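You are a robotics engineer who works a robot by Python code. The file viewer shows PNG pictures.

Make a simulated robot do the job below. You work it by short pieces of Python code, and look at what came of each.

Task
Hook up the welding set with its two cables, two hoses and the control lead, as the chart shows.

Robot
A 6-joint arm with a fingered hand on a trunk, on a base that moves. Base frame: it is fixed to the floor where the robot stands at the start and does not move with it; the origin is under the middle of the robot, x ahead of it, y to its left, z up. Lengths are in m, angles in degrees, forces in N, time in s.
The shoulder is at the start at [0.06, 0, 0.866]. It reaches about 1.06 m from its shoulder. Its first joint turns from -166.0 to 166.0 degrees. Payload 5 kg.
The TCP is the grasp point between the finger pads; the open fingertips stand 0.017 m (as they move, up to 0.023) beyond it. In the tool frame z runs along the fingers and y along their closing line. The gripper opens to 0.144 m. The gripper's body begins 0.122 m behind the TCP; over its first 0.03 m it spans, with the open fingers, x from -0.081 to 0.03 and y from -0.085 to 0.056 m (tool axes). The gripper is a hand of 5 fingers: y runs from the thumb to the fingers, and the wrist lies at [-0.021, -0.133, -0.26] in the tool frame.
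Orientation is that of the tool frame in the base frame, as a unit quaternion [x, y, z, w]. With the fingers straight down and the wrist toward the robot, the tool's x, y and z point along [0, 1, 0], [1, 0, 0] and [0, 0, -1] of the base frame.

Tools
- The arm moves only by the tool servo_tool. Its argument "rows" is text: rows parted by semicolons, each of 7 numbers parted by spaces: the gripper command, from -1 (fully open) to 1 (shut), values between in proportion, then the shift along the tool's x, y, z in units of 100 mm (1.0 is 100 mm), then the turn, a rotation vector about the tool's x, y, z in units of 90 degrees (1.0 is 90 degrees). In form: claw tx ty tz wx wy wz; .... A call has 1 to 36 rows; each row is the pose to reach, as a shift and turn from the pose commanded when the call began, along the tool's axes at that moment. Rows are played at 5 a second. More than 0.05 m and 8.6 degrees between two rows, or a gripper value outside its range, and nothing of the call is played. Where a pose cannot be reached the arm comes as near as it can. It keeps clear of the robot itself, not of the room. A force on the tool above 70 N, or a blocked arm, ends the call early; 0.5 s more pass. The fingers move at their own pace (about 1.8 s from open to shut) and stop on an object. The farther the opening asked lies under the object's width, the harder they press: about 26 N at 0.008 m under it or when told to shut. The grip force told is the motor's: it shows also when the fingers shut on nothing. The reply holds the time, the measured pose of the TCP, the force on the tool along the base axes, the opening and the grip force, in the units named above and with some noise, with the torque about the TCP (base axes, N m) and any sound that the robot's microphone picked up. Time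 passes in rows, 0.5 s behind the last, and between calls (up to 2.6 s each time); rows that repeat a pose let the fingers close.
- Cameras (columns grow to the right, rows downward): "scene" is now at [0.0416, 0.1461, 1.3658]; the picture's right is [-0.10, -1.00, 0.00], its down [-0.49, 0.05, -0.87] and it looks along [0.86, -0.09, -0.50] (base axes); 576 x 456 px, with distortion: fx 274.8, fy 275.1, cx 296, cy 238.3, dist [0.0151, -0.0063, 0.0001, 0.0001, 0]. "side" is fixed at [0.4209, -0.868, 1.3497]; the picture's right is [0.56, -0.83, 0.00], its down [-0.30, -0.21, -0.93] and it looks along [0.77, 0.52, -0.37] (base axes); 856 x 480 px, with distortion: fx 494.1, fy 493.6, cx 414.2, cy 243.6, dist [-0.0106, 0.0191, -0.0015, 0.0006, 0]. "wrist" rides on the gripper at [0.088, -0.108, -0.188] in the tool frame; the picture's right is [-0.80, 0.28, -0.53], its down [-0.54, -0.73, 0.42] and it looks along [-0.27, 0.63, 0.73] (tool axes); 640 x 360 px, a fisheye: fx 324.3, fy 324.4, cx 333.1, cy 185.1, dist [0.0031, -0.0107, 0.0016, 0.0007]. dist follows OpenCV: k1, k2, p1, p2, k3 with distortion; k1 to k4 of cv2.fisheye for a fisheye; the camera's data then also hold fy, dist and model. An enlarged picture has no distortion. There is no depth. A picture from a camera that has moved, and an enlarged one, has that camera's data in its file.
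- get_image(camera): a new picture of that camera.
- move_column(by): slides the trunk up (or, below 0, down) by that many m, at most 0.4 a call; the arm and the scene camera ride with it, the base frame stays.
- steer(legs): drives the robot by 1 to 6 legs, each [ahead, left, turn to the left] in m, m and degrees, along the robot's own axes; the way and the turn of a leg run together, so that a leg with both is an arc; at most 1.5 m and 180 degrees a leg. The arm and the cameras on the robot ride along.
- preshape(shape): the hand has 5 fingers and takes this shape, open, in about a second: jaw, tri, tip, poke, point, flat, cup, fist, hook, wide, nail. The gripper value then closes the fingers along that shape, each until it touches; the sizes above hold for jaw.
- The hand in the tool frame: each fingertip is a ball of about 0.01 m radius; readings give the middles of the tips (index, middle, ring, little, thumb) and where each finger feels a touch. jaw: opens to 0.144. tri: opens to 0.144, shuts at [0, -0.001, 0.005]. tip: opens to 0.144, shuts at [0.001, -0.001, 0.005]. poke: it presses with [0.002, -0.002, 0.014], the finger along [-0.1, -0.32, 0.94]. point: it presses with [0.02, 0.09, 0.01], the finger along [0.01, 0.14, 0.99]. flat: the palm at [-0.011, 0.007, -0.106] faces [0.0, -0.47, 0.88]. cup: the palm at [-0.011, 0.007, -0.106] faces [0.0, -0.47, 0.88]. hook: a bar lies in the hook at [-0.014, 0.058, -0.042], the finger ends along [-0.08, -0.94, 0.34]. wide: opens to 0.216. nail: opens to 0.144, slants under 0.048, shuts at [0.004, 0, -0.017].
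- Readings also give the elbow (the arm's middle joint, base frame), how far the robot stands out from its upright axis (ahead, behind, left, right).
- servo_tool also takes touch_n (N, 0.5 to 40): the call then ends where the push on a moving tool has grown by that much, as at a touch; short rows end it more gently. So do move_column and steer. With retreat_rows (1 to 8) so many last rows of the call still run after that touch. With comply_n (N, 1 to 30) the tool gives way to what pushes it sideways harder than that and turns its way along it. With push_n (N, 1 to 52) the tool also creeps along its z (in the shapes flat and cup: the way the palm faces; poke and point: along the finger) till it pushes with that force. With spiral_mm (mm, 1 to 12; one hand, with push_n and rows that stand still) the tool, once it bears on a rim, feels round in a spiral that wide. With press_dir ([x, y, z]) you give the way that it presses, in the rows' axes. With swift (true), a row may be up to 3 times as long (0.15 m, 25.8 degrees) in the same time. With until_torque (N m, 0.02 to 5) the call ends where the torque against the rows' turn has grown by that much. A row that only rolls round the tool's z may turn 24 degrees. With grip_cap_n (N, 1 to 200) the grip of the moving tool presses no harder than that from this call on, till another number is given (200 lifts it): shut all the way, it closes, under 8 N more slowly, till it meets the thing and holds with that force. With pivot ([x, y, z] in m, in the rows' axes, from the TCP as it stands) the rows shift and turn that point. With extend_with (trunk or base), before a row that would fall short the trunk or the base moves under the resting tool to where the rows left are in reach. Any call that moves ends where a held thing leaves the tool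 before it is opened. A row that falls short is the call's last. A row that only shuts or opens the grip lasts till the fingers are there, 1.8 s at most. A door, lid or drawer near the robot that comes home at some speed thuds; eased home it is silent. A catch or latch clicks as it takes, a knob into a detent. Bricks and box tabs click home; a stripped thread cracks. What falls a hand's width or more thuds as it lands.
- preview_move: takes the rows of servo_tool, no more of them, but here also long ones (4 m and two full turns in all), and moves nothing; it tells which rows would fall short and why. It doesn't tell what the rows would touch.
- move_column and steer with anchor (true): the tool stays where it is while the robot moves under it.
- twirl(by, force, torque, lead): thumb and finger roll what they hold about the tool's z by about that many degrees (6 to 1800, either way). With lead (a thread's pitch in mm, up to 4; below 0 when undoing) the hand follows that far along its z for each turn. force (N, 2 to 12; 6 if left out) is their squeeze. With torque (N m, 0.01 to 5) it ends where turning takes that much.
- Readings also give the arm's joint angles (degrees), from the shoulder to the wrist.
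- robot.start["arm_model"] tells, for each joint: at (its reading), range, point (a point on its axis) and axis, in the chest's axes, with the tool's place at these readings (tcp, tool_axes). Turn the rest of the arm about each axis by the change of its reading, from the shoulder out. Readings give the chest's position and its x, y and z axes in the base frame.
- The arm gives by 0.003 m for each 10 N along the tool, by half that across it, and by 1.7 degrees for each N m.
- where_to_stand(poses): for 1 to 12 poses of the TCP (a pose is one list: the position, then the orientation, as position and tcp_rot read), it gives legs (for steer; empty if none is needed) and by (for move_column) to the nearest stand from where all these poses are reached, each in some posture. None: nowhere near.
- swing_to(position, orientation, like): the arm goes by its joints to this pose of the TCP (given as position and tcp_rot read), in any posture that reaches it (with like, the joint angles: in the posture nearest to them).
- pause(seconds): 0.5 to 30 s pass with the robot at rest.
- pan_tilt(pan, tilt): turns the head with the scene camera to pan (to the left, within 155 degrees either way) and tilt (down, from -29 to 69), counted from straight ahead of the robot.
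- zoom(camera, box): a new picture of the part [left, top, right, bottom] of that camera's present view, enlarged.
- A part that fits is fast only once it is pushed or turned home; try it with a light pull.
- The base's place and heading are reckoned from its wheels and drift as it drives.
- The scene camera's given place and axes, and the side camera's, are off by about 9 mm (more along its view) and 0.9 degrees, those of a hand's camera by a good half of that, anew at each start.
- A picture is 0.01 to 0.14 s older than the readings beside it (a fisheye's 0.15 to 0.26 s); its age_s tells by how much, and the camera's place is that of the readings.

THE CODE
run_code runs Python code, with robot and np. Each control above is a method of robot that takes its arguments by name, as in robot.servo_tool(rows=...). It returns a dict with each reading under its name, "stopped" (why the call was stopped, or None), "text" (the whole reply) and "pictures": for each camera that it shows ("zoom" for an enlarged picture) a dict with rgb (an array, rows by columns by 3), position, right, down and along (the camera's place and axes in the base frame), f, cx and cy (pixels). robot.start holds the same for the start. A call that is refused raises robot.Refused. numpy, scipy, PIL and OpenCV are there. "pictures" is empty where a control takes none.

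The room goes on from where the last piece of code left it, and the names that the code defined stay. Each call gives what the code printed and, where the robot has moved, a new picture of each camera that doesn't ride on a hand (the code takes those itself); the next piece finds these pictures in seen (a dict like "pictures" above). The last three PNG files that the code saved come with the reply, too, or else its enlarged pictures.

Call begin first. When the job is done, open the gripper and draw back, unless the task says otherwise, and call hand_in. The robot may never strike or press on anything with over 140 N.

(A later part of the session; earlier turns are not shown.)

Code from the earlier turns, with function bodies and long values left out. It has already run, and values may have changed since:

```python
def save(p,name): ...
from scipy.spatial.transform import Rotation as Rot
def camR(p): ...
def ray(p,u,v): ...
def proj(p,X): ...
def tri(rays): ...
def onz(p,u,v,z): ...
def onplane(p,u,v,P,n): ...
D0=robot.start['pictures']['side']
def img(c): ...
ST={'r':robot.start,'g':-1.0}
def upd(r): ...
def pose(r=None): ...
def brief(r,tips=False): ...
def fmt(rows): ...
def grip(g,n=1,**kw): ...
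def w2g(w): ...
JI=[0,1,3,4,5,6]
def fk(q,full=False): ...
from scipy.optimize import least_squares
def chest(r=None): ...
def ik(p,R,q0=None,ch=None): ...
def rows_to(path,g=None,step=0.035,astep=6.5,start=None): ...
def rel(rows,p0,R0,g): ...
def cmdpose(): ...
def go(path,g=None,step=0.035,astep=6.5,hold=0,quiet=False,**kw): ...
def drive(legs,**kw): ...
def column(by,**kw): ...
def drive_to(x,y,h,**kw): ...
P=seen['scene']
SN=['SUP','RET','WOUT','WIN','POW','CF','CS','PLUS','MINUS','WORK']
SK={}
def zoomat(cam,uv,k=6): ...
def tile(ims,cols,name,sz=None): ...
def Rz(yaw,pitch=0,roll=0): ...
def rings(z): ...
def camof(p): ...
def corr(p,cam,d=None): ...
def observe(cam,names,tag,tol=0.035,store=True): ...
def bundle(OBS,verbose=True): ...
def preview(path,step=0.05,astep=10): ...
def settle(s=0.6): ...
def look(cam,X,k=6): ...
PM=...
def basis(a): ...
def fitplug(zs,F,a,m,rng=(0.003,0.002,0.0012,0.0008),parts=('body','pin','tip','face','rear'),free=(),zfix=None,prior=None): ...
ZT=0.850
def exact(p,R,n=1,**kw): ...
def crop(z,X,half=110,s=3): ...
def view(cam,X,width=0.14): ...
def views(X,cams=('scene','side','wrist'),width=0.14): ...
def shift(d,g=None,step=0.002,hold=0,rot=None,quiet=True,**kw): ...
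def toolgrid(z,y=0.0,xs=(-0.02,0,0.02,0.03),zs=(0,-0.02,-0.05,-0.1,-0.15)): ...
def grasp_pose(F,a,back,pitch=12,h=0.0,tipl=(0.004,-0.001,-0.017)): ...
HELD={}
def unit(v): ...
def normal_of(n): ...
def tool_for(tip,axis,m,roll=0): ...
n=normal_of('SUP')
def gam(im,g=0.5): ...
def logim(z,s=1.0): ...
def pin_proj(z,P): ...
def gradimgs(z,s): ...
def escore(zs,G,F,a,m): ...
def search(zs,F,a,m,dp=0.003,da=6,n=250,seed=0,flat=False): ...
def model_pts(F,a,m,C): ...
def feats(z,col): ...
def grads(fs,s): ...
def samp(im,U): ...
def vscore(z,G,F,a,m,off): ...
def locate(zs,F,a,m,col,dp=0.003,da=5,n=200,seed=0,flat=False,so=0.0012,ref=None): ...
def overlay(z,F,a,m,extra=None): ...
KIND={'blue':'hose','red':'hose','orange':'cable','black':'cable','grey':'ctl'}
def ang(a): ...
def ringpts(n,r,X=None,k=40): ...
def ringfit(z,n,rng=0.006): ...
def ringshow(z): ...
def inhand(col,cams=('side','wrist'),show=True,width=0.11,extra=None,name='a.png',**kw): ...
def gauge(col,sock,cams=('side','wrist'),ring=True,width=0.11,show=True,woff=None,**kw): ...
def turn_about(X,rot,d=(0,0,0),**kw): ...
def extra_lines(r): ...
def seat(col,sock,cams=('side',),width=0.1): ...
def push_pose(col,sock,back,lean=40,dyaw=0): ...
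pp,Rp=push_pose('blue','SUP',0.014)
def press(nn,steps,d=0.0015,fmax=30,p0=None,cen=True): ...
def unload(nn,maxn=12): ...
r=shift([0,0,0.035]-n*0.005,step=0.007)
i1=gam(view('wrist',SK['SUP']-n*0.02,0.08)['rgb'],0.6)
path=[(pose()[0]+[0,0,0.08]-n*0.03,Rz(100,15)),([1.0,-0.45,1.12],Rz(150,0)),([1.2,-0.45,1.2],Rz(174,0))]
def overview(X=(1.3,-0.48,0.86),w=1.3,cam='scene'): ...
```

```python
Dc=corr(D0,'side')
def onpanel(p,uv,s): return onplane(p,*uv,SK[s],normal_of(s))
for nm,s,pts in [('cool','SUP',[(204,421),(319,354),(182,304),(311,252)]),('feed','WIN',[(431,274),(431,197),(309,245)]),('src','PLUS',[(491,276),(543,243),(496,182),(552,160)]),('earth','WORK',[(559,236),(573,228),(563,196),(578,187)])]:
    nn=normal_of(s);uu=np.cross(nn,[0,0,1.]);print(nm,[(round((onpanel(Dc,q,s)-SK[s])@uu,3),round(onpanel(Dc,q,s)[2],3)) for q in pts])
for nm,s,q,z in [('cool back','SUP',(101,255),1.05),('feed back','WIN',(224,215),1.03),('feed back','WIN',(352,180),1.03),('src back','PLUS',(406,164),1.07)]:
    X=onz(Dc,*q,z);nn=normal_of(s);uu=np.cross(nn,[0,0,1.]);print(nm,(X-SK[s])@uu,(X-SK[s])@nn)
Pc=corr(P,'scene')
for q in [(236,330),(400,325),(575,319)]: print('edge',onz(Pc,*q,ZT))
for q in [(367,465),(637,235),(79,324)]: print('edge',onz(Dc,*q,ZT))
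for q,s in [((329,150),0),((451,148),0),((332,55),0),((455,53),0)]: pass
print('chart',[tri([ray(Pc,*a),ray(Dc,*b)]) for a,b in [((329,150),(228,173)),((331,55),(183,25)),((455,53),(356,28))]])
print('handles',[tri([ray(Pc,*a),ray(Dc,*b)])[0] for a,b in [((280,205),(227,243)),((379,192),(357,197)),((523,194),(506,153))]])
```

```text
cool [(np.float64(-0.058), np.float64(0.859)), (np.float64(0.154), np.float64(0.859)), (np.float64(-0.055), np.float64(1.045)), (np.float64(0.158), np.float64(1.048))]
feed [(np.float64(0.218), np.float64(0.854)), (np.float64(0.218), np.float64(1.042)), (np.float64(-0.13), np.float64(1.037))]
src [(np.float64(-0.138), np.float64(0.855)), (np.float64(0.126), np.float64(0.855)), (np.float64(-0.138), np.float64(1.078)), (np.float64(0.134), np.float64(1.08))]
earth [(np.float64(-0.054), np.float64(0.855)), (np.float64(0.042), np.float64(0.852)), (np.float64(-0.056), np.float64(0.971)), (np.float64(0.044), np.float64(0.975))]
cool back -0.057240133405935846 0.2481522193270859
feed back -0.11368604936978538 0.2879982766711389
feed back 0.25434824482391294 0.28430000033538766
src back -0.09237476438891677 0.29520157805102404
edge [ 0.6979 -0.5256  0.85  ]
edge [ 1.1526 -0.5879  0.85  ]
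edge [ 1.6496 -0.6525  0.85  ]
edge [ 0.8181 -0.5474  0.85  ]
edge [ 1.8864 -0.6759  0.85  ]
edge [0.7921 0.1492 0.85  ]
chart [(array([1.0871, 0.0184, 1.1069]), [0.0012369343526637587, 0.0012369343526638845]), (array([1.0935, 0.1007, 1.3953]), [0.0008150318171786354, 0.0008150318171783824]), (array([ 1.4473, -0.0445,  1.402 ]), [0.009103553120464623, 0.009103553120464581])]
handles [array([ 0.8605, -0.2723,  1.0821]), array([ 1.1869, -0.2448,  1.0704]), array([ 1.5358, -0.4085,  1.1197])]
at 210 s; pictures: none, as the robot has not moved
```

```python
BO=np.array([0.698,-0.528,0.]);BA=-7.2
def bu(): return np.array([np.cos(np.radians(BA)),np.sin(np.radians(BA)),0]),np.array([-np.sin(np.radians(BA)),np.cos(np.radians(BA)),0])
def B(u,v,z=ZT): U,V=bu();return BO+U*u+V*v+[0,0,z]
def toB(X): U,V=bu();d=np.array(X)-BO;return np.stack([d@U,d@V,d[...,2]],-1)
def RB(yaw,pitch=0,roll=0): return Rz(yaw+BA,pitch,roll)
print({k:toB(v).round(3).tolist() for k,v in SK.items()})
print('chart',toB([1.087,0.018,1.107]),toB([1.094,0.10,1.395]))
def boxes():
    out=[]
    for nm,s,u0,u1,dp,top in[('cooler','SUP',-0.058,0.158,0.255,1.05),('feeder','WIN',-0.135,0.218,0.275,1.04),('source','PLUS',-0.138,0.134,0.28,1.08),('earth','WORK',-0.055,0.045,0.11,0.975)]:
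        nn=normal_of(s);uu=np.cross(nn,[0,0,1.]);M=np.array([uu,nn,[0,0,1.]]);c=SK[s]+uu*(u0+u1)/2+nn*dp/2;c[2]=(top+ZT)/2
        out.append((nm,c,M,np.array([(u1-u0)/2,dp/2,(top-ZT)/2])))
        if nm!='earth': c2=c.copy();c2[2]=top+0.02;out.append((nm+' handle',c2,M,np.array([0.012,0.085,0.022])))
    U,V=bu();M=np.array([U,V,[0,0,1.]])
    out.append(('table',B(1.3,0.34,ZT-0.04),M,np.array([1.3,0.34,0.04])))
    out.append(('wall',B(0.5,0.83,1.2),M,np.array([3,0.05,1.2])))
    t=unit(V*0.083+[0,0,0.288]);out.append(('chart',B(0.525,0.632,1.251),np.array([U,np.cross(t,U),t]),np.array([0.215,0.008,0.155])))
    for u in(0.35,0.70): out.append(('post',B(u,0.685,1.1),M,np.array([0.015,0.02,0.3])))
    return out
def handspheres(shape='nail',w=0.03):
    h=w/2
    if shape=='nail': S=[('index',0.003,h+.011,-0.016,.0095),('index',0.008,h+.027,-0.035,.014),('index',0.014,0.047,-0.068,.015),('thumb',0.003,-h-.011,-0.018,.0095),('thumb',0,-h-.04,-0.023,.013),('thumb',0.0,-0.062,-0.06,.017)]
    else: S=[('index',0.012 if shape=='tri' else 0.001,h+.011,0.005,.0095),('index',0.014 if shape=='tri' else 0.005,h+.017,-0.018,.014),('index',0.014,h+.025,-0.05,.015),('thumb',0,-h-.011,0.005,.0095),('thumb',-0.003,-h-.02,-0.02,.014),('thumb',0.0,-0.055,-0.055,.017)]
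    S+=[('knuckle',0.012,0.035,-0.12,.021),('thumb base',0.008,-0.05,-0.105,.022),('thumb base',0.008,-0.06,-0.135,.023)]
    S+=[('curled',x,y,z,.014) for x,z in((-0.012,-0.06),(-0.04,-0.07),(-0.066,-0.082)) for y in(-0.005,0.035)]
    S+=[('palm',-0.06,0.033,-0.125,.022),('palm',-0.058,-0.01,-0.145,.024),('palm',-0.055,-0.055,-0.17,.028),('palm',-0.02,-0.02,-0.155,.035),('flange',-0.021,-0.085,-0.195,.048),('wrist',-0.021,-0.133,-0.26,.085),('camera',0.094,-0.114,-0.196,.026),('camera',0.05,-0.11,-0.205,.018)]
    return [s[0] for s in S],np.array([s[1:4] for s in S]),np.array([s[4] for s in S])
def clearance(p,R,shape='nail',w=0.03,q=None,ch=None):
    nm,C,rad=handspheres(shape,w);X=p+R.apply(C);nm=list(nm)
    if q is not None:
        c,Cm=ch or chest();pts=c+fk(q,True)[2]@Cm.T
        for a_,b_,r_,t_ in((pts[3],pts[4],.055,'forearm'),(pts[2],pts[3],.075,'elbow'),(pts[1],pts[2],.08,'upper arm')):
            for t in np.linspace(0,1,5): X=np.vstack([X,a_+(b_-a_)*t]);rad=np.r_[rad,r_];nm.append(t_)
    best=(9,'','')
    for bn,c,M,hs in boxes():
        d=np.abs((X-c)@M.T)-hs;dist=np.linalg.norm(np.maximum(d,0),axis=1)+np.minimum(d.max(1),0)-rad
        if bn=='table': dist=np.where(np.isin(nm,['index','thumb']),9,dist)
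        i=dist.argmin()
        if dist[i]<best[0]: best=(round(float(dist[i]),3),nm[i],bn)
    return best
def check(path,shape='nail',w=0.03,stand=None,q0=None,start=None,pv=True):
    if isinstance(path,tuple): path=[path]
    ch=None
    if stand is not None: ch=(np.array([stand[0],stand[1],stand[3]]),Rot.from_euler('z',stand[2],degrees=True).as_matrix());pv=False
    q=np.array(ST['r']['joint angles'] if q0 is None else q0,float);cur=start or cmdpose()
    for wp in path:
        worst=(9,);j6=999;em=0;j4=0
        for p,R in rows_to([wp],step=0.03,astep=10,start=cur):
            q,e=ik(p,R,q,ch);em=max(em,e);worst=min(worst,clearance(p,R,shape,w,q,ch));j6=min(j6,abs(q[5]));j4=max(j4,q[3])
        cur=(p,R);print(toB(p).round(3),q[JI].round(),'min|j6| %.0f maxj4 %.0f'%(j6,j4),worst,'IK ERR %.3f'%em if em>1e-3 else '')
    if pv: print(preview(path)['text'].split('\nfingertips')[0])
    return q
SIDE_T=[np.eye(3),np.zeros(3)]
_corr0=corr
def corr(p,cam,d=None):
    q=_corr0(p,cam,d)
    if cam=='side':
        M,t=SIDE_T;q['position']=M@q['position']+t
        for k in('right','down','along'): q[k]=M@q[k]
    return q
PLUGGED={'SUP':'blue'}
LM={}   # extra landmarks (world points that ride with the frame)
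def apply_frame(dx,dy,dth,dz=0):
    global BO,BA
    c=B(0.6,0.2,0);M=Rot.from_euler('z',dth).as_matrix();t=c-M@c+[dx,dy,dz]
    for D_ in(SK,LM):
        for k in D_: D_[k]=M@D_[k]+t
    BO=M@BO+t;BO[2]=0;BA+=np.degrees(dth);SIDE_T[0]=M@SIDE_T[0];SIDE_T[1]=M@SIDE_T[1]+t
def reloc(cams=('scene',),tol=0.042):
    obs=[]
    for c in cams: obs+=list(observe(c,[s for s in SN if s not in PLUGGED],'r',tol=tol,store=False).values())
    cc=B(0.6,0.2,0)
    def f(x):
        M=Rot.from_euler('z',x[2]).as_matrix();res=[]
        for o in obs:
            p=corr(o['p'],o['cam']);c=(M@(SK[o['n']]-cc)+cc+[x[0],x[1],0]-p['position'])@camR(p)
            res+=list((c[:2]/c[2]-(o['c']-[p['cx'],p['cy']])/p['f'])*c[2]*1000)
        return np.r_[res,x*10]
    s=least_squares(f,np.zeros(3),x_scale=0.01);print('reloc',(s.x[:2]*1000).round(1),np.degrees(s.x[2]).round(2),'res',np.abs(s.fun).max().round(2),len(obs))
    if np.abs(s.fun).max()<2.5 and len(obs)>=2: apply_frame(*s.x)
    else: print('NOT APPLIED')
r1=tri([ray(Pc,390,302.5),ray(Dc,464,337)])[0];print(toB(r1))
pr=[(B(0.45,0.07,1.0),RB(180,12)),(B(0.45,0.07,0.845),RB(180,12)),(B(0.3,0.08,0.95),RB(130,12)),(B(0.18,0.17,0.915),RB(90,12)),(B(0.18,0.17,0.93),RB(90,35)),(B(0.4,0.22,0.93),RB(90,35)),(B(0.6,0.14,0.95),RB(180,0)),(B(0.6,0.14,0.845),RB(180,0))]
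for st in [(0.8,-1.1,80,1.065),(0.8,-1.1,80,0.9),(0.75,-1.05,80,0.9)]:
    print(st);check(pr,stand=st,start=pr[0])
```

```text
{'SUP': [0.082, 0.225, 0.927], 'RET': [0.181, 0.227, 0.927], 'WOUT': [0.317, 0.278, 0.926], 'WIN': [0.402, 0.281, 0.926], 'POW': [0.488, 0.284, 0.926], 'CF': [0.575, 0.286, 0.925], 'CS': [0.748, 0.172, 0.924], 'PLUS': [0.837, 0.173, 0.924], 'MINUS': [0.925, 0.174, 0.924], 'WORK': [1.095, 0.165, 0.924]}
chart [0.3175 0.5904 1.107 ] [0.3142 0.6727 1.395 ]
[0.455  0.0769 0.8461]
(0.8, -1.1, 80, 1.065)
[0.45 0.07 1.  ] [ 36.  21.  93.  26.  58. -74.] min|j6| 58 maxj4 93 (0.153, 'index', 'feeder') 
[0.45  0.07  0.845] [ 36.  33.  99.  45.  44. -90.] min|j6| 44 maxj4 99 (0.037, 'curled', 'table') 
[0.3  0.08 0.95] [  6.   7. 119. -49.  27.  73.] min|j6| 13 maxj4 120 (0.052, 'curled', 'table') 
[0.18  0.17  0.915] [-15.  34.  86. -65.  77. 106.] min|j6| 35 maxj4 116 (0.043, 'index', 'cooler') 
[0.18 0.17 0.93] [-17.  24. 107. -82.  58. 148.] min|j6| 58 maxj4 107 (0.048, 'index', 'cooler') 
[0.4  0.22 0.93] [  7.  30.  99. -81.  39. 139.] min|j6| 39 maxj4 107 (0.033, 'thumb', 'cooler') 
[0.6  0.14 0.95] [ 39.  43.  65.  18.  56. -74.] min|j6| 8 maxj4 101 (0.017, 'palm', 'source') 
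[0.6   0.14  0.845] [ 39.  49.  70.  28.  45. -80.] min|j6| 45 maxj4 70 (0.017, 'palm', 'source') 
(0.8, -1.1, 80, 0.9)
[0.45 0.07 1.  ] [ 36.  18.  75.  11.  79. -65.] min|j6| 79 maxj4 75 (0.153, 'index', 'feeder') 
[0.45  0.07  0.845] [ 36.  21.  92.  25.  59. -73.] min|j6| 59 maxj4 92 (0.037, 'curled', 'table') 
[0.3  0.08 0.95] [  6.  -2. 105. -36.  51.  44.] min|j6| 39 maxj4 107 (0.052, 'curled', 'table') 
[0.18  0.17  0.915] [-15.  27.  74. -68.  96.  84.] min|j6| 56 maxj4 102 (0.043, 'index', 'cooler') 
[0.18 0.17 0.93] [-17.  13.  98. -73.  70. 122.] min|j6| 70 maxj4 98 (0.048, 'index', 'cooler') 
[0.4  0.22 0.93] [  7.  19.  89. -62.  51. 108.] min|j6| 51 maxj4 98 (0.033, 'thumb', 'cooler') 
[0.6  0.14 0.95] [ 39.  42.  43.   3.  80. -68.] min|j6| 31 maxj4 91 (0.017, 'palm', 'source') 
[0.6   0.14  0.845] [ 39.  41.  60.  13.  63. -71.] min|j6| 63 maxj4 60 (0.017, 'palm', 'source') 
(0.75, -1.05, 80, 0.9)
[0.45 0.07 1.  ] [ 43.  19.  73.  11.  85. -73.] min|j6| 85 maxj4 73 (0.153, 'index', 'feeder') 
[0.45  0.07  0.845] [ 43.  22.  91.  24.  65. -81.] min|j6| 65 maxj4 91 (0.037, 'curled', 'table') 
[0.3  0.08 0.95] [ 15.  -6. 110. -28.  47.  33.] min|j6| 40 maxj4 110 (0.052, 'curled', 'table') 
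[0.18  0.17  0.915] [-10.  18.  86. -66.  89.  86.] min|j6| 51 maxj4 108 (0.043, 'index', 'cooler') 
[0.18 0.17 0.93] [-12.   4. 108. -72.  64. 122.] min|j6| 64 maxj4 108 (0.048, 'index', 'cooler') 
[0.4  0.22 0.93] [ 13.  15.  95. -59.  44. 105.] min|j6| 44 maxj4 107 (0.033, 'thumb', 'cooler') 
[0.6  0.14 0.95] [ 45.  45.  39.   3.  85. -75.] min|j6| 28 maxj4 96 (0.017, 'palm', 'source') 
[0.6   0.14  0.845] [ 45.  43.  57.  13.  68. -78.] min|j6| 68 maxj4 57 (0.017, 'palm', 'source')
at 210 s; pictures: none, as the robot has not moved
```

```python
drive_to(0.80,-1.10,80.2);column(-0.13);upd(robot.pan_tilt(pan=-20,tilt=32));settle(1)
SK0={k:v.copy() for k,v in SK.items()}
reloc(('scene','wrist'))
def findplug(col,X,yaw,cams=('side','wrist'),width=0.14,name='a.png',z=None,**kw):
    """X: rough middle of the body; yaw in bench degrees of the pin's direction"""
    m=PM[KIND[col]];a=Rot.from_euler('z',yaw+BA,degrees=True).apply([1,0,0.03]);X=np.array(X,float);X[2]=ZT+m['r']+0.001 if z is None else z
    zs=views(X,cams,width);kw.setdefault('dp',0.005);kw.setdefault('da',7);kw.setdefault('flat',True)
    F,a,q=locate(zs,X+a*m['L']/2,a,m,col,**kw);print(col,toB(F).round(4),'yaw %.1f pitch %.1f'%(np.degrees(np.arctan2(a[1],a[0]))-BA,np.degrees(np.arcsin(a[2]))),q)
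    if name: tile([overlay(z_,F,a,m) for z_ in zs],len(zs) if len(zs)<3 else 2,name)
    return F,a
def sidept(u,v,z=ZT+0.008): return onz(corr(img('side'),'side'),u,v,z)
upd(robot.preshape(shape='nail'));grip(w2g(0.03))
X=sidept(465,336);print(toB(X))
path=[(X+[0,0,0.05],RB(180,15))];check(path);go(path,quiet=True);settle(1)
F,a=findplug('red',X,180)
```

```text
[0.8038, -1.1036, 80.1] None
[0.7994, -1.1015, 0.936] None
scene r ['RET', 'WOUT', 'WIN']
wrist r ['RET', 'WIN', 'WOUT', 'PLUS', 'CS']
reloc [-1.8 -1.1] 0.07 res 0.75 8
[0.4436 0.0677 0.858 ]
[0.444 0.068 0.908] [ 37.  20.  90.  24.  65. -72.] min|j6| 64 maxj4 93 (0.099, 'curled', 'table') 
every row is in reach
red [0.4284 0.066  0.858 ] yaw 181.0 pitch 0.6 (array([0.56, 0.43]), array([-1.5, -0. ]))
at 222 s; pictures: scene, side, a.png
```

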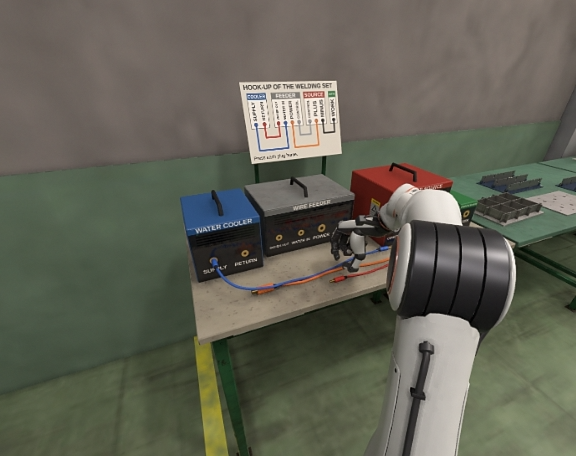

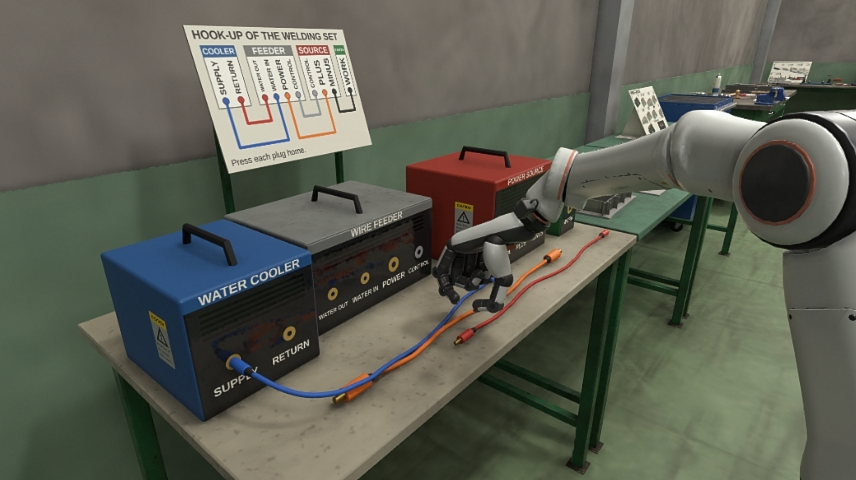

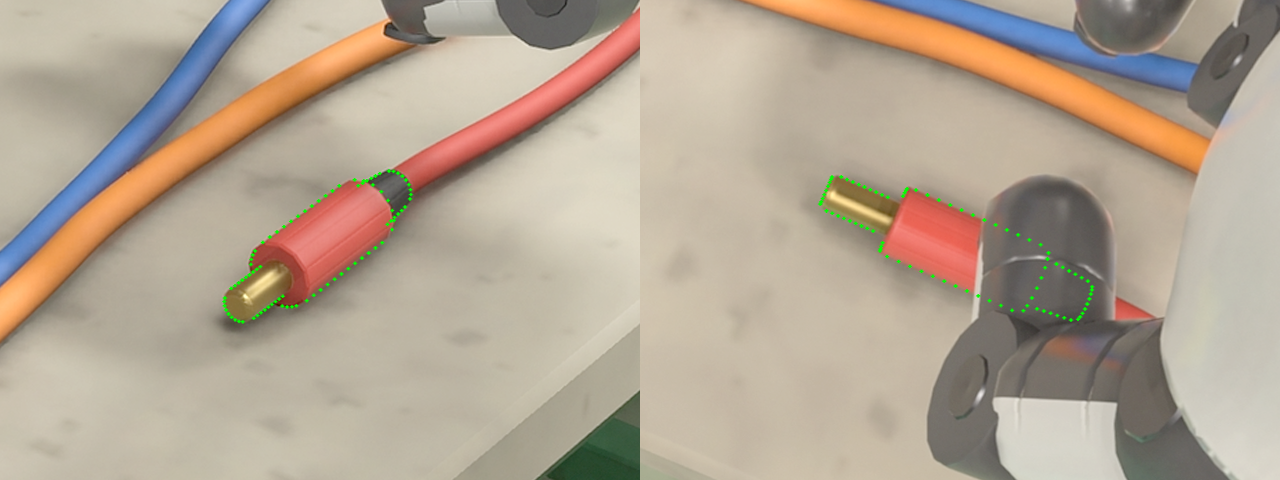

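```python
def pick(col,F,a,back=0.021,pitch=16,w=None,rev=False,lift=0.04,cap=14,shape='nail',dyaw=0,show=True,cams=('side','wrist'),zoff=0.0):
    m=PM[KIND[col]];w=w or 2*m['r']+0.014
    tipl=(0.004,-0.002,-0.017) if shape=='nail' else (0,-0.001,0.005)
    ah=unit([a[0],a[1],0]);yaw=np.degrees(np.arctan2(a[1],a[0]))+(180 if rev else 0)+dyaw;R=Rz(yaw,pitch)
    X=np.array(F)-ah*back;X[2]=ZT+0.0125+zoff;pg=X-R.apply(tipl)
    go((pg+[0,0,0.03],R),g=w2g(w),step=0.02,astep=5,quiet=True);exact(pg+[0,0,0.022],R)
    r=go((pg+[0,0,-0.007],R),step=0.002,touch_n=3,quiet=True);r=settle(0.5);dz=pose()[0][2]-pg[2]
    print('down to %.1f mm'%(dz*1000),r.get('mean force'),r.get('touch'))
    if dz>0.005: print('STOPPED HIGH');return False
    r=grip(1,4,grip_cap_n=5,push_n=3);ST['cmd']=None;print('shut',r['grip_width'],r['grasp_force'],r.get('touch'))
    p,Rm=pose();HELD['F']=Rm.inv().apply(np.array(F)-p);HELD['F'][1]=-0.003;HELD['a']=Rm.inv().apply(a)
    r=shift([0,0,lift],step=0.005,hold=1);print(r['stopped'])
    r=grip(1,3,grip_cap_n=cap);r=settle();ST['cmd']=pose();print('lifted',r['grip_width'],r['grasp_force'],r.get('mean force'),r.get('touch'))
    if show: inhand(col,cams=cams)
    return True
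pick('red',F,a)
```

```text
err [-3.0556  0.7229  0.844 ] [-0.05  0.   -0.  ]
down to 1.7 mm [-0.35, -0.43, 1.34] None
shut 0.0078 5.0 [[0.0044, 0.0051, -0.0123], None, None, None, [0.0023, -0.0088, -0.014]]
None
lifted 0.0057 5.6 [-0.35, 0.22, -0.38] [[0.0017, 0.0046, -0.0109], None, None, None, [0.0012, -0.0086, -0.0115]]
in hand [ 0.0201 -0.0027 -0.004 ] [ 0.9765 -0.0335  0.2128] world [ 1.1273 -0.5184  0.8953] yaw 175.7 pitch 3.8 (array([0.39, 0.46]), array([-1.4, -0.8]))
at 235 s; pictures: scene, side, a.png
```

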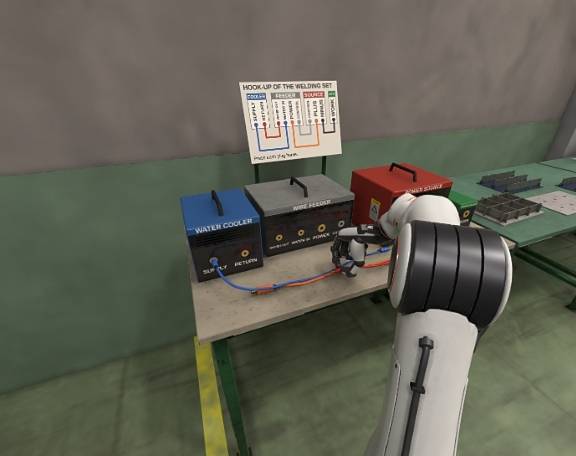

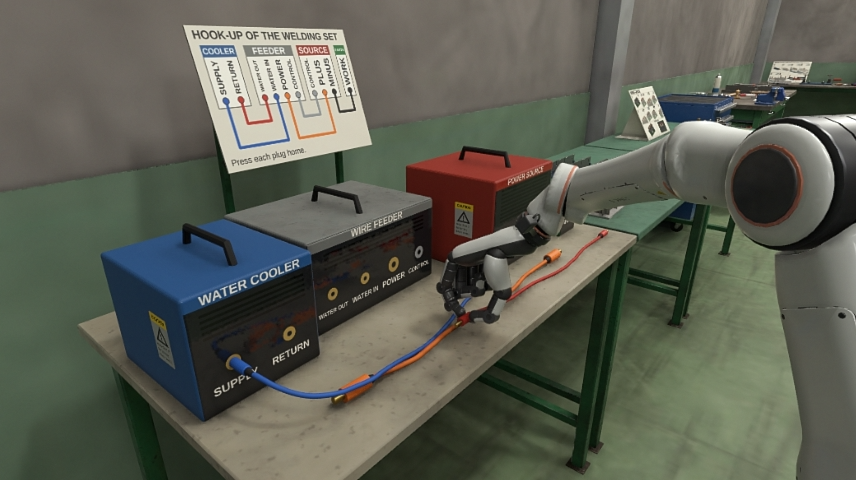

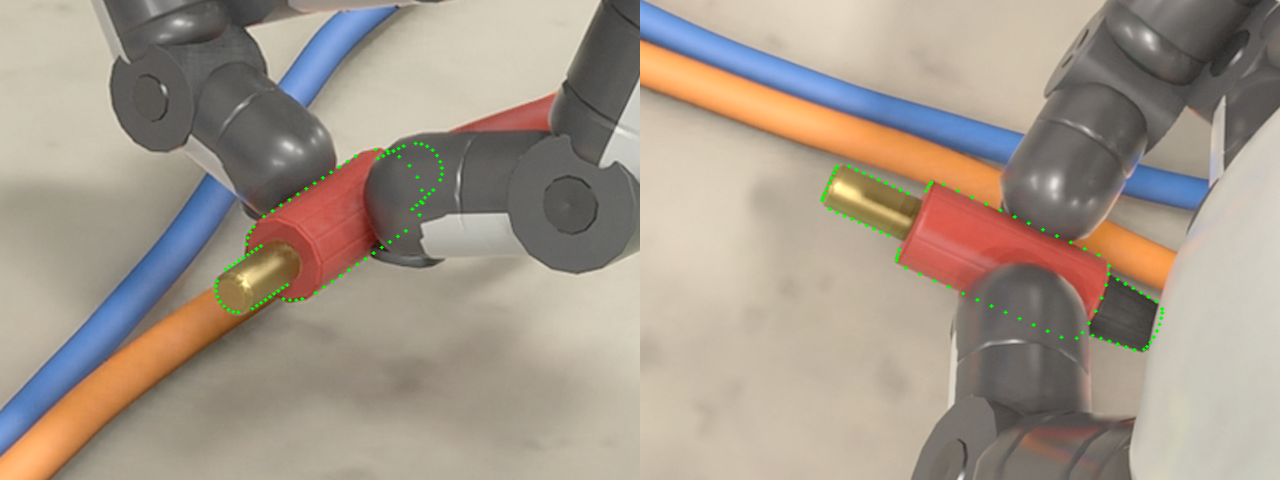

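```python
def standoff(col,sock,d=0.055,roll=0):
    nn=normal_of(sock);return tool_for(SK[sock]-nn*d,nn,PM[KIND[col]],roll)
pi,Ri=standoff('red','RET',roll=0);p,R=pose()
path=[(p+[0,0,0.07],R),(B(0.27,0.10,0.97),RB(165,15)),(pi+[0,0,0.04],Ri),(pi,Ri)]
check(path+[standoff('red','RET',-0.012)],w=0.016)
go(path,step=0.015,astep=4);settle(1)
tip,a1=gauge('red','RET')
```

```text
[0.444 0.068 0.956] [ 37.  19.  84.  19.  73. -70.] min|j6| 67 maxj4 88 (0.099, 'curled', 'table') 
[0.27 0.1  0.97] [ 15.   3. 102.  10.  46. -23.] min|j6| 46 maxj4 102 (0.081, 'index', 'cooler') 
[0.185 0.137 0.958] [-15.  21.  81. -68.  95.  87.] min|j6| 41 maxj4 105 (0.072, 'index', 'cooler') 
[0.185 0.137 0.918] [-15.  22.  85. -67.  90.  92.] min|j6| 90 maxj4 85 (0.062, 'camera', 'cooler') 
[0.184 0.204 0.918] [-14.  33.  68. -68.  94.  86.] min|j6| 91 maxj4 80 (0.01, 'index', 'cooler') 
every row is in reach
position: [0.8997, -0.4176, 0.9186] | tcp_rot: [0.749, 0.654, 0.081, -0.07] | wrist_force: [0.2, 0.1, 0.0] | torque: [0.0, 0.0, 0.03] | grip_width: 0.0052 | grasp_force: 7.4 | joint angles: [-15.1, 21.3, 0.0, 85.7, -66.6, 89.4, 92.5] | stopped: None
    touch: [[0.001, 0.0054, -0.0104], -, -, -, [0.0032, -0.009, -0.0104]]
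    joints allow a turn about the tool's z of: [80.0, -70.0]
ring [-1.3 -0.5 -0.8] 0.62
tip-socket (right,in,up) mm [  2.5 -53.5   4.3] yaw err 1.9 pitch 2.7 hand [ 0.0221 -0.0032 -0.0058] [ 0.9841 -0.065   0.1654] (array([0.28, 0.42]), array([-0.9, -0. ]))
at 246 s; pictures: scene, side, a.png
```

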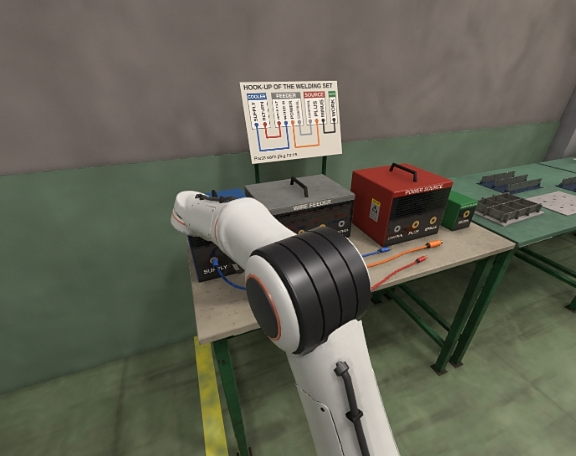

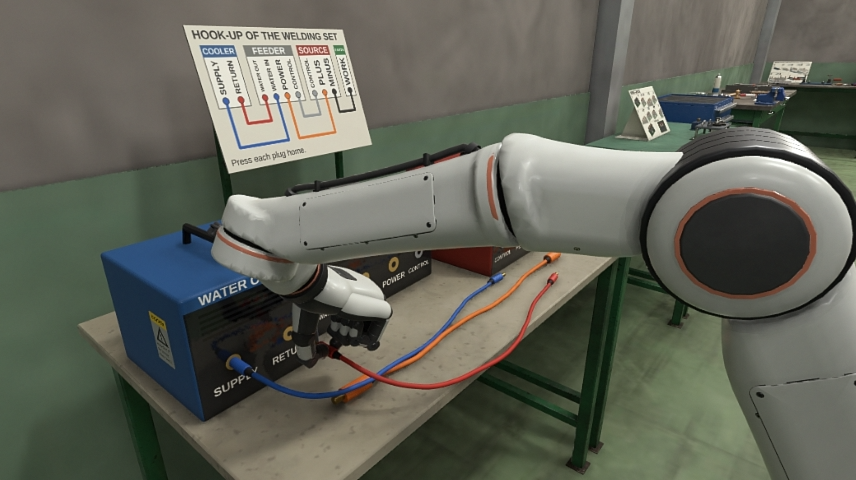

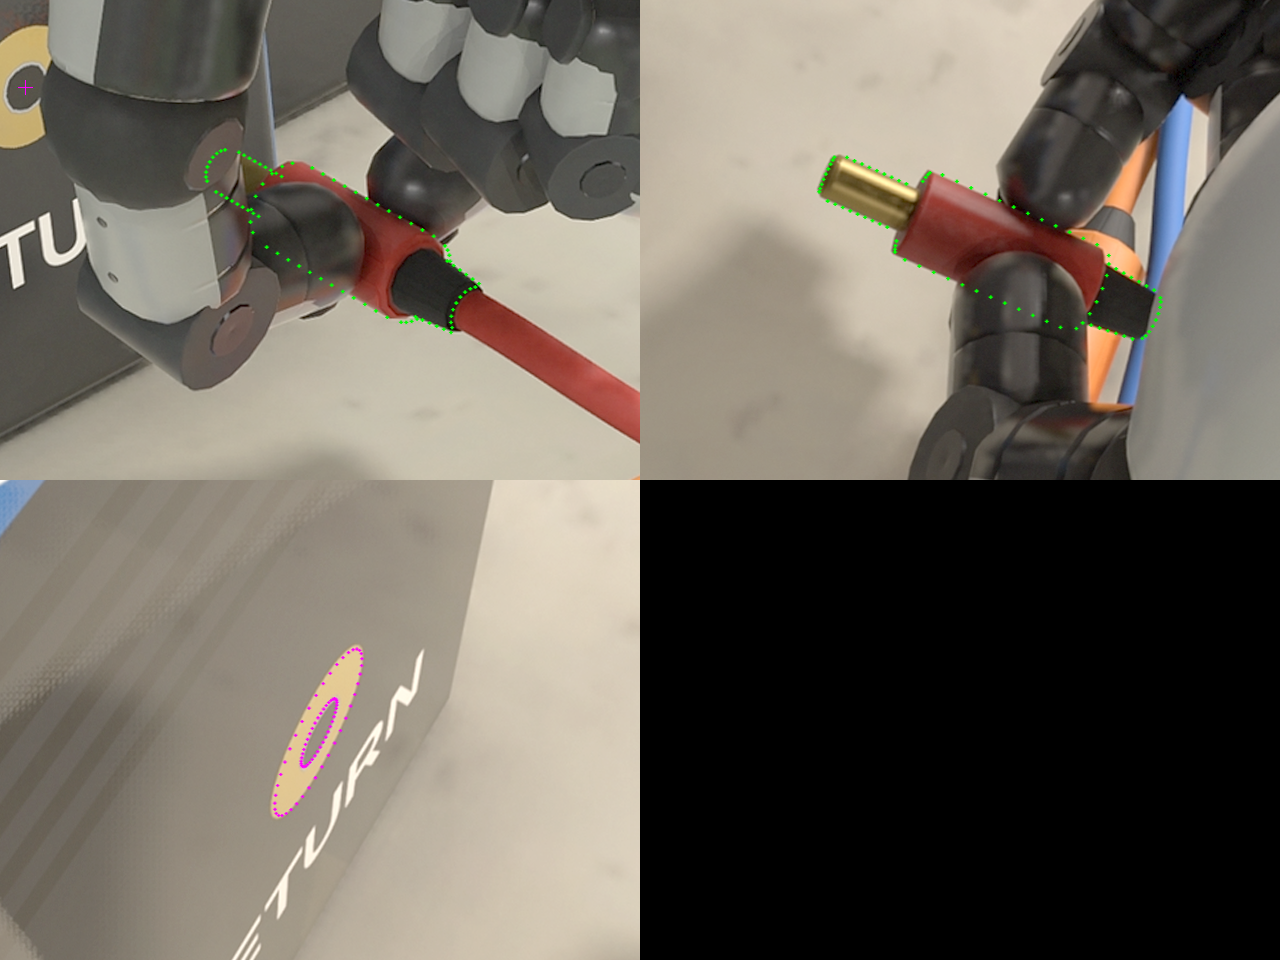

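```python
def approach(col,sock,tip,a1,d,fix=0.0,**kw):
    nn=normal_of(sock);rv=np.cross(a1,nn)*fix
    r=turn_about(tip+HELD['off'],Rot.from_rotvec(rv),SK[sock]-nn*d-tip,step=0.004,astep=1.5,touch_n=6)
    if r['stopped']: print(r['stopped'])
    settle(1);kw.setdefault('dp',0.0015);kw.setdefault('da',3);return gauge(col,sock,**kw)
tip,a1=approach('red','RET',tip,a1,0.04,fix=0.5,show=False)
tip,a1=approach('red','RET',tip,a1,0.028,show=True)
```

```text
ring [-0.5 -1.9 -0.5] 0.48
tip-socket (right,in,up) mm [  0.2 -41.   -0.2] yaw err 0.7 pitch 1.1 hand [ 0.0213 -0.0003 -0.0064] [ 0.9829 -0.0617  0.1735] (array([0.28, 0.43]), array([-0.2,  0.5]))
ring [-1.6 -1.2 -0.9] 0.18
tip-socket (right,in,up) mm [ -0.1 -27.    1.1] yaw err 0.7 pitch 1.0 hand [ 0.0209 -0.0027 -0.0057] [ 0.9828 -0.0625  0.1739] (array([0.3 , 0.41]), array([-0.4, -0.1]))
at 250 s; pictures: scene, side, a.png
```

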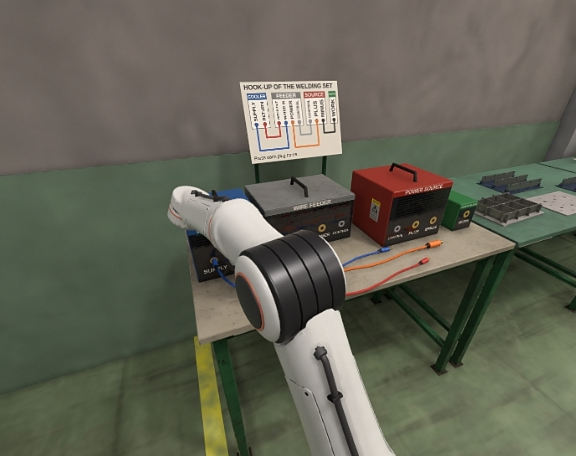

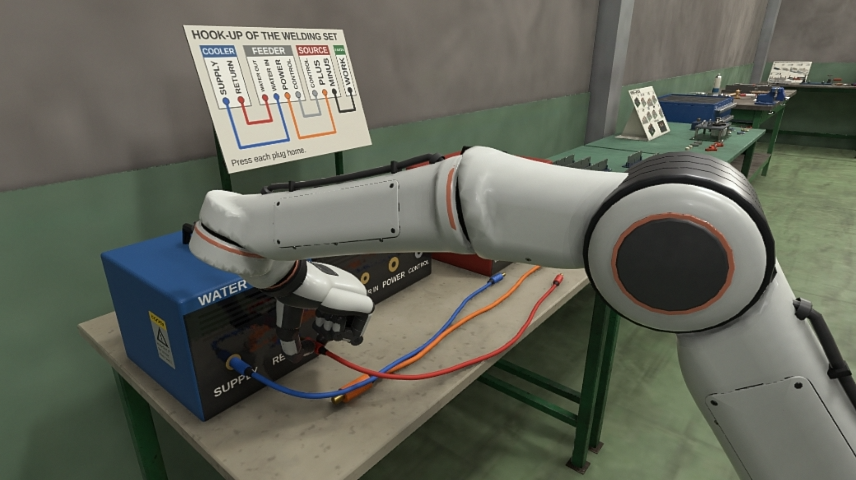

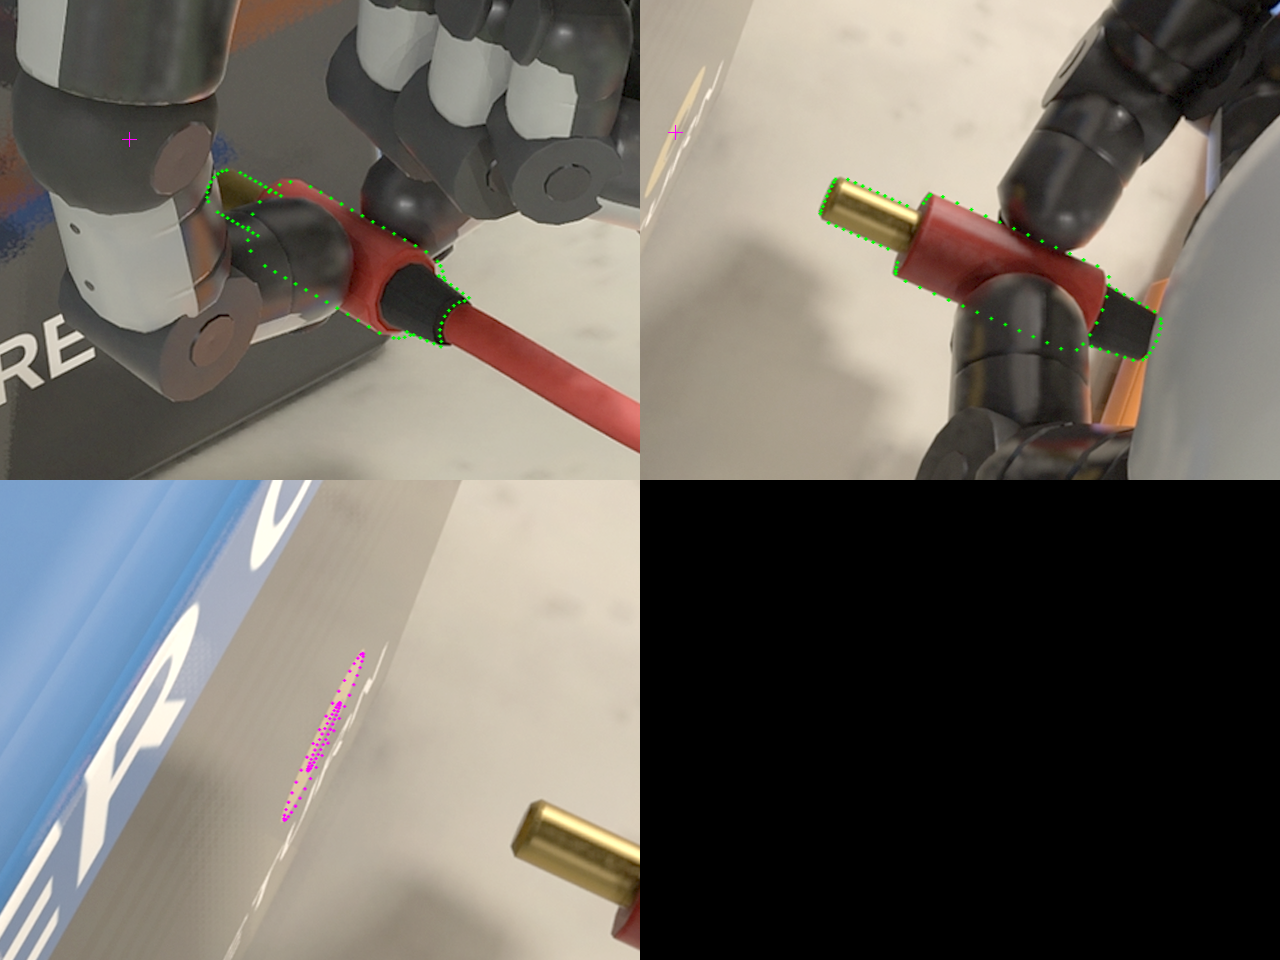

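```python
def feed(col,sock,tip,fmax=5,depth=None,d=0.002):
    nn=normal_of(sock);uu=np.cross(nn,[0,0,1.]);m=PM[KIND[col]];depth=depth or m['Lp']-0.001
    shift(SK[sock]-nn*0.003-tip,step=0.003,hold=2);x=-0.003;f0=np.array(ST['r']['mean force']);lat=np.zeros(3);log=[]
    while x<depth:
        r=shift(nn*d+lat,step=0.001,hold=3);x+=d;f=np.array(r['mean force'])-f0*0.5
        log.append('%d:(%.1f %.1f %.1f)%s'%(round(x*1000),f@uu,f@nn,f[2],extra_lines(r) or ''))
        lat=np.clip((f@uu)*0.00012,-.0005,.0005)*uu*(abs(f@uu)>0.8)+np.array([0,0,np.clip(f[2]*0.00015,-.0005,.0005)*(abs(f[2])>0.8)])
        if -f@nn>fmax or r['stopped']: break
    print(' '.join(log));print(r['grasp_force'],r.get('touch'));return x
x=feed('red','RET',tip)
tile([gam(z['rgb'],0.6) for z in views(SK['RET']-normal_of('RET')*0.02,('side','wrist'),0.1)],2,'a.png')
```

```text
-1:(-0.0 -0.2 -0.4) 1:(0.5 0.4 0.2) 3:(0.3 -0.5 -0.2) 5:(0.8 -3.7 -0.6) 7:(0.8 -6.8 0.1)
14.6 [[0.0014, 0.0048, -0.0102], None, None, None, [0.0052, -0.0089, -0.0094]]
at 259 s; pictures: scene, side, a.png
```

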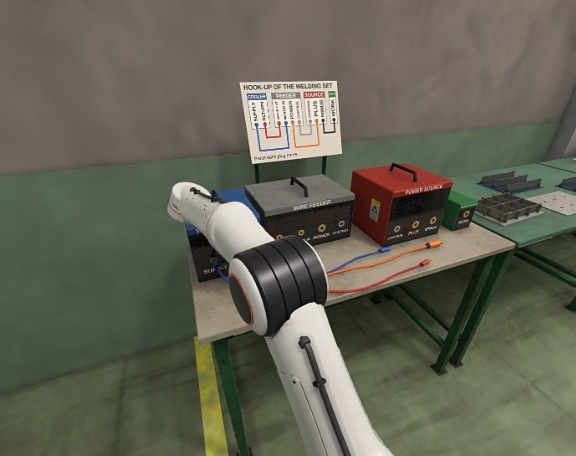

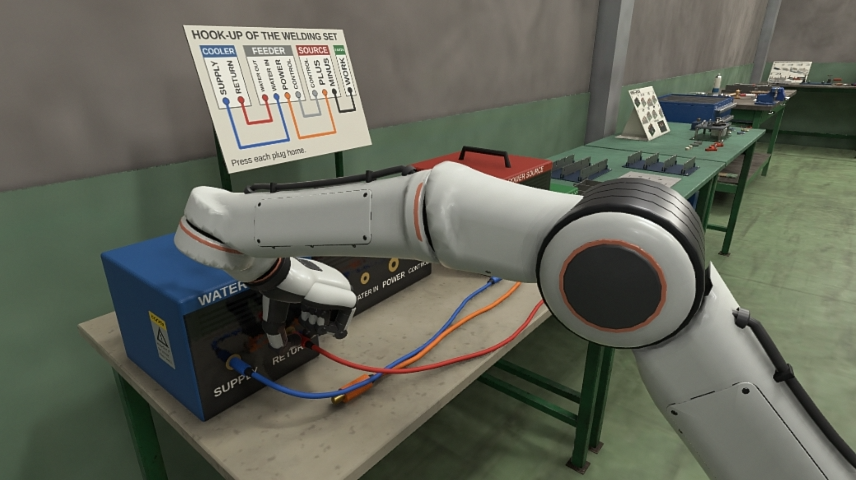

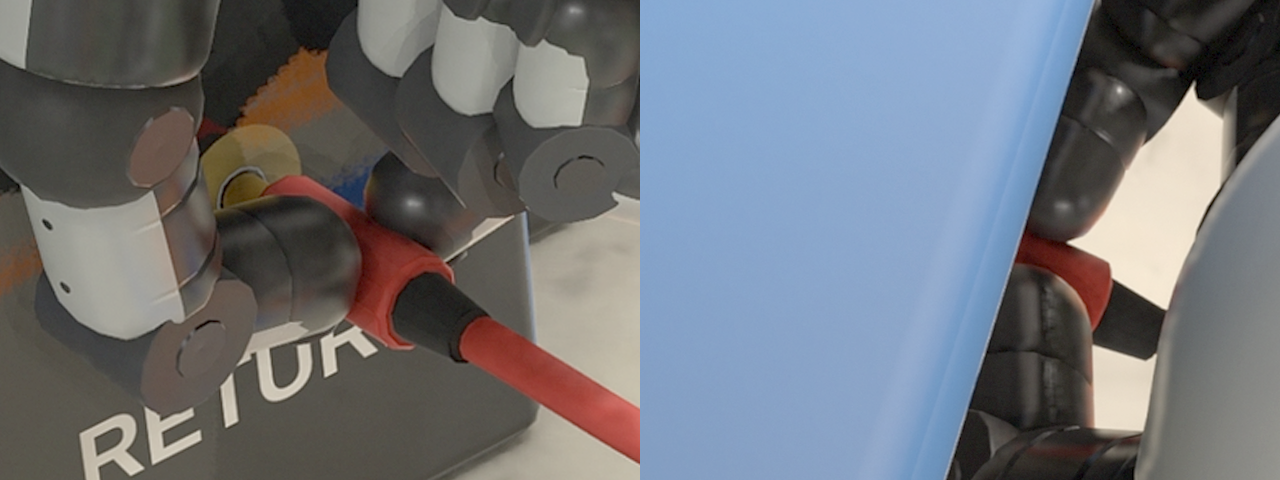

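```python
nn=normal_of('RET');grip(1,2,grip_cap_n=19)
r=press(nn,7,d=0.002,fmax=12.5)
tile(seat('red','RET'),2,'a.png')
```

```text
adv 1.5 F [-0.2 -4.7  0. ] T [0.12, -0.01, 0.05] tips [  5  12 -15   3 -16 -17] []
adv 2.3 F [ 0.2 -5.8  0.2] T [0.1, 0.0, 0.04] tips [  5  12 -15   3 -16 -17] []
adv 2.9 F [-0.3 -7.1  0.1] T [0.08, 0.02, 0.07] tips [  5  12 -15   3 -16 -17] []
adv 4.9 F [  0.6 -12.1   0.1] T [0.16, 0.0, 0.04] tips [  5  12 -15   3 -16 -18] []
adv 6.4 F [  0.1 -14.9   0.6] T [0.18, -0.01, 0.08] tips [  4  12 -15   1 -17 -17] []
RET gap mm 4.6 (array([0.29]), array([], dtype=float64))
at 266 s; pictures: scene, side, a.png
```

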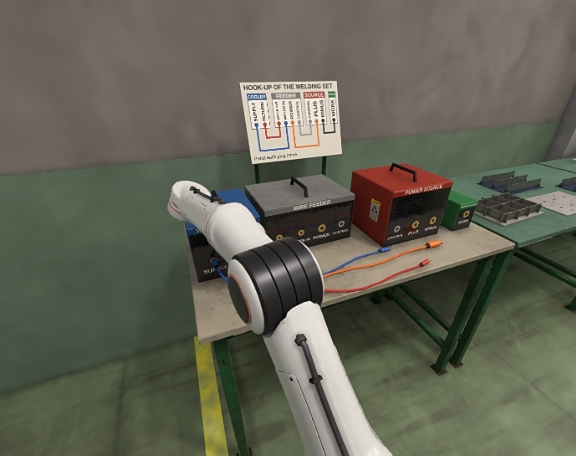

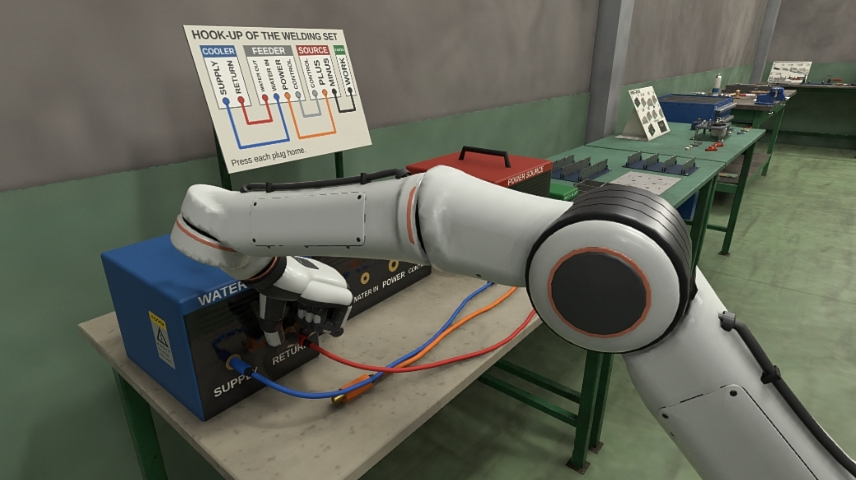

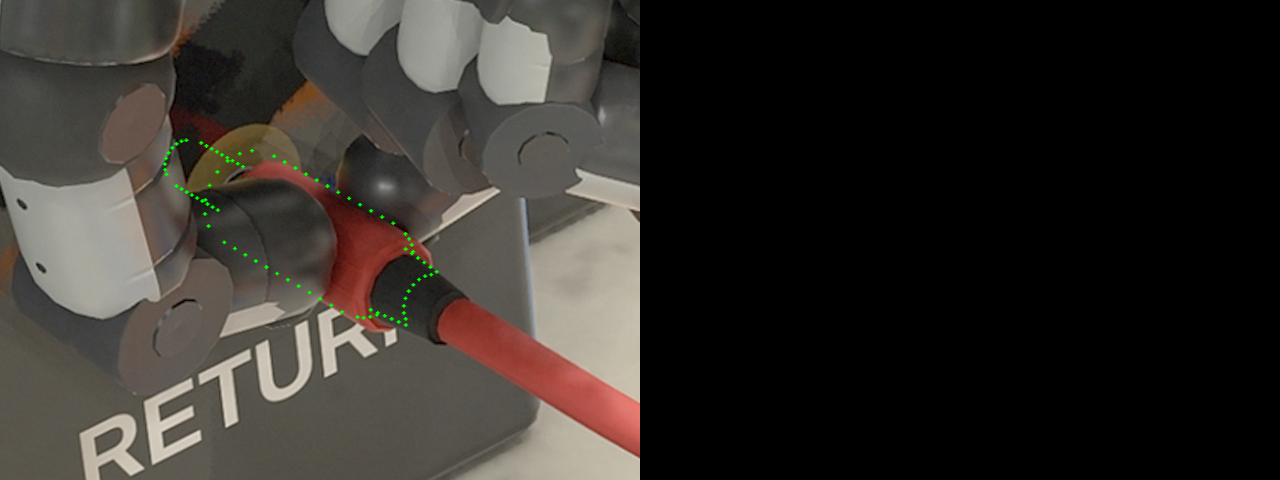

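```python
def press(nn,steps,d=0.0015,fmax=30,p0=None,cen=True,after=2):
    uu=np.cross(nn,[0,0,1.]);p0=pose()[0] if p0 is None else p0;lat=np.zeros(3);log=[];snap=None
    for k in range(steps):
        c0,R0=cmdpose();ST['cmd']=(c0,R0)
        r=upd(robot.servo_tool(rows=fmt(rel(rows_to([(c0+nn*d+lat,R0)],step=0.0012,start=(c0,R0))+[(c0+nn*d+lat,R0)]*2,c0,R0,ST['g']))))
        ST['cmd']=None if r['stopped'] else (c0+nn*d+lat,R0)
        f=np.array(r.get('mean force',r['wrist_force']));ex=extra_lines(r)
        log.append('%.0f:(%.0f %.1f %.0f)%s'%((pose()[0]-p0)@nn*1000,f@uu,f@nn,f[2],ex or ''))
        if cen: lat=np.clip((f@uu)*0.0001,-.0004,.0004)*uu+np.array([0,0,np.clip((f[2]+0.4)*0.00012,-.0004,.0004)])
        if any('snap' in l for l in ex): snap=k
        if -f@nn>fmax or r['stopped'] or (snap is not None and k>=snap+after): break
    print(' '.join(log),'T',r['torque'],'tips',(np.array([r['fingertips'][0],r['fingertips'][4]]).ravel()*1000).round().astype(int));return snap is not None
def unload(nn,maxn=12):
    for k in range(maxn):
        f=np.array(ST['r'].get('mean force',ST['r']['wrist_force']))@nn
        if f>-2.5: break
        c0,R0=cmdpose();d=-nn*float(np.clip(-f*0.0004,0.001,0.008))
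        r=upd(robot.servo_tool(rows=fmt(rel(rows_to([(c0+d,R0)],step=0.002,start=(c0,R0))+[(c0+d,R0)]*2,c0,R0,ST['g']))));ST['cmd']=(c0+d,R0)
def letgo(col,sock,up=0.04,w=None):
    nn=normal_of(sock);unload(nn);r=grip(w2g(w or 2*PM[KIND[col]]['r']+0.014),3,grip_cap_n=200)
    r=shift(np.array([0,0,up])-nn*0.006,step=0.006,touch_n=6)
    if r['stopped']: print('letgo',r['stopped'])
    settle();ST['cmd']=pose()
def stage2(col,sock,lean=38,dyaw=0,roll=0,gap=0.005):
    nn=normal_of(sock);m=PM[KIND[col]];R=Rot.from_rotvec(nn*np.radians(roll))*Rz(np.degrees(np.arctan2(nn[1],nn[0]))+dyaw,lean)
    X=SK[sock]-nn*(m['L']+gap+0.009);pp=X-R.apply([0,-0.001,0.005])
    shift(-nn*0.025+[0,0,0.02],step=0.015)
    upd(robot.preshape(shape='tip'));grip(w2g(0.032),2)
    path=[(pp+[0,0,0.06]-nn*0.02,R),(pp+[0,0,0.03],R)];check(path+[(pp+nn*0.012,R)],'tip')
    go(path,step=0.02,astep=5,quiet=True);exact(pp+[0,0,0.028],R)
    r=go((pp,R),step=0.005,touch_n=6,quiet=True)
    if r['stopped']: print(r['stopped']);return
    settle();zr=view('wrist',SK[sock]-nn*0.025,0.11);HELD['i1']=gam(zr['rgb'],0.6)
def home(col,sock,fmax=30):
    nn=normal_of(sock);r=grip(1,4,grip_cap_n=24);print(r['grip_width'],r.get('mean force'),r['fingertips'][0],r['fingertips'][4])
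    ok=press(nn,14,d=0.002,fmax=fmax)
    i2=gam(view('wrist',SK[sock]-nn*0.025,0.11)['rgb'],0.6);tile([HELD['i1'],i2],2,'a.png')
    if ok: PLUGGED[sock]=col
    return ok
letgo('red','RET');stage2('red','RET');print(home('red','RET'))
```

```text
[0.184 0.156 0.99 ] [-17.   8. 102. -74.  68. 124.] min|j6| 68 maxj4 102 (0.049, 'thumb', 'cooler') 
[0.184 0.176 0.96 ] [-17.  12. 101. -75.  65. 127.] min|j6| 65 maxj4 101 (0.038, 'index', 'cooler') 
[0.183 0.188 0.93 ] [-16.  15. 101. -76.  63. 131.] min|j6| 63 maxj4 101 (0.026, 'index', 'cooler') 
every row is in reach
err [-0.7413 -0.6416 -0.578 ] [ 0.15  0.07 -0.07]
0.0 [-0.57, -0.86, 1.06] [0.0027, 0.009, 0.007] [-0.0003, -0.0128, 0.0052]
0:(0 -4.8 1) 1:(0 -7.5 1) 3:(-0 -13.4 1) 3:(-1 -12.9 3) 4:(-1 -16.3 4) 5:(-1 -18.3 2) 5:(-1 -21.4 2) 7:(0 -22.4 3) 12:(0 -19.2 5) 12:(-1 -19.9 6) 14:(-0 -20.7 7) 16:(-0 -23.0 7) 18:(-2 -25.3 8) 19:(-2 -26.3 7) T [-0.4, 0.17, -0.1] tips [  2  10   8 -16 -12   3]
False
at 298 s; pictures: scene, side, a.png
```

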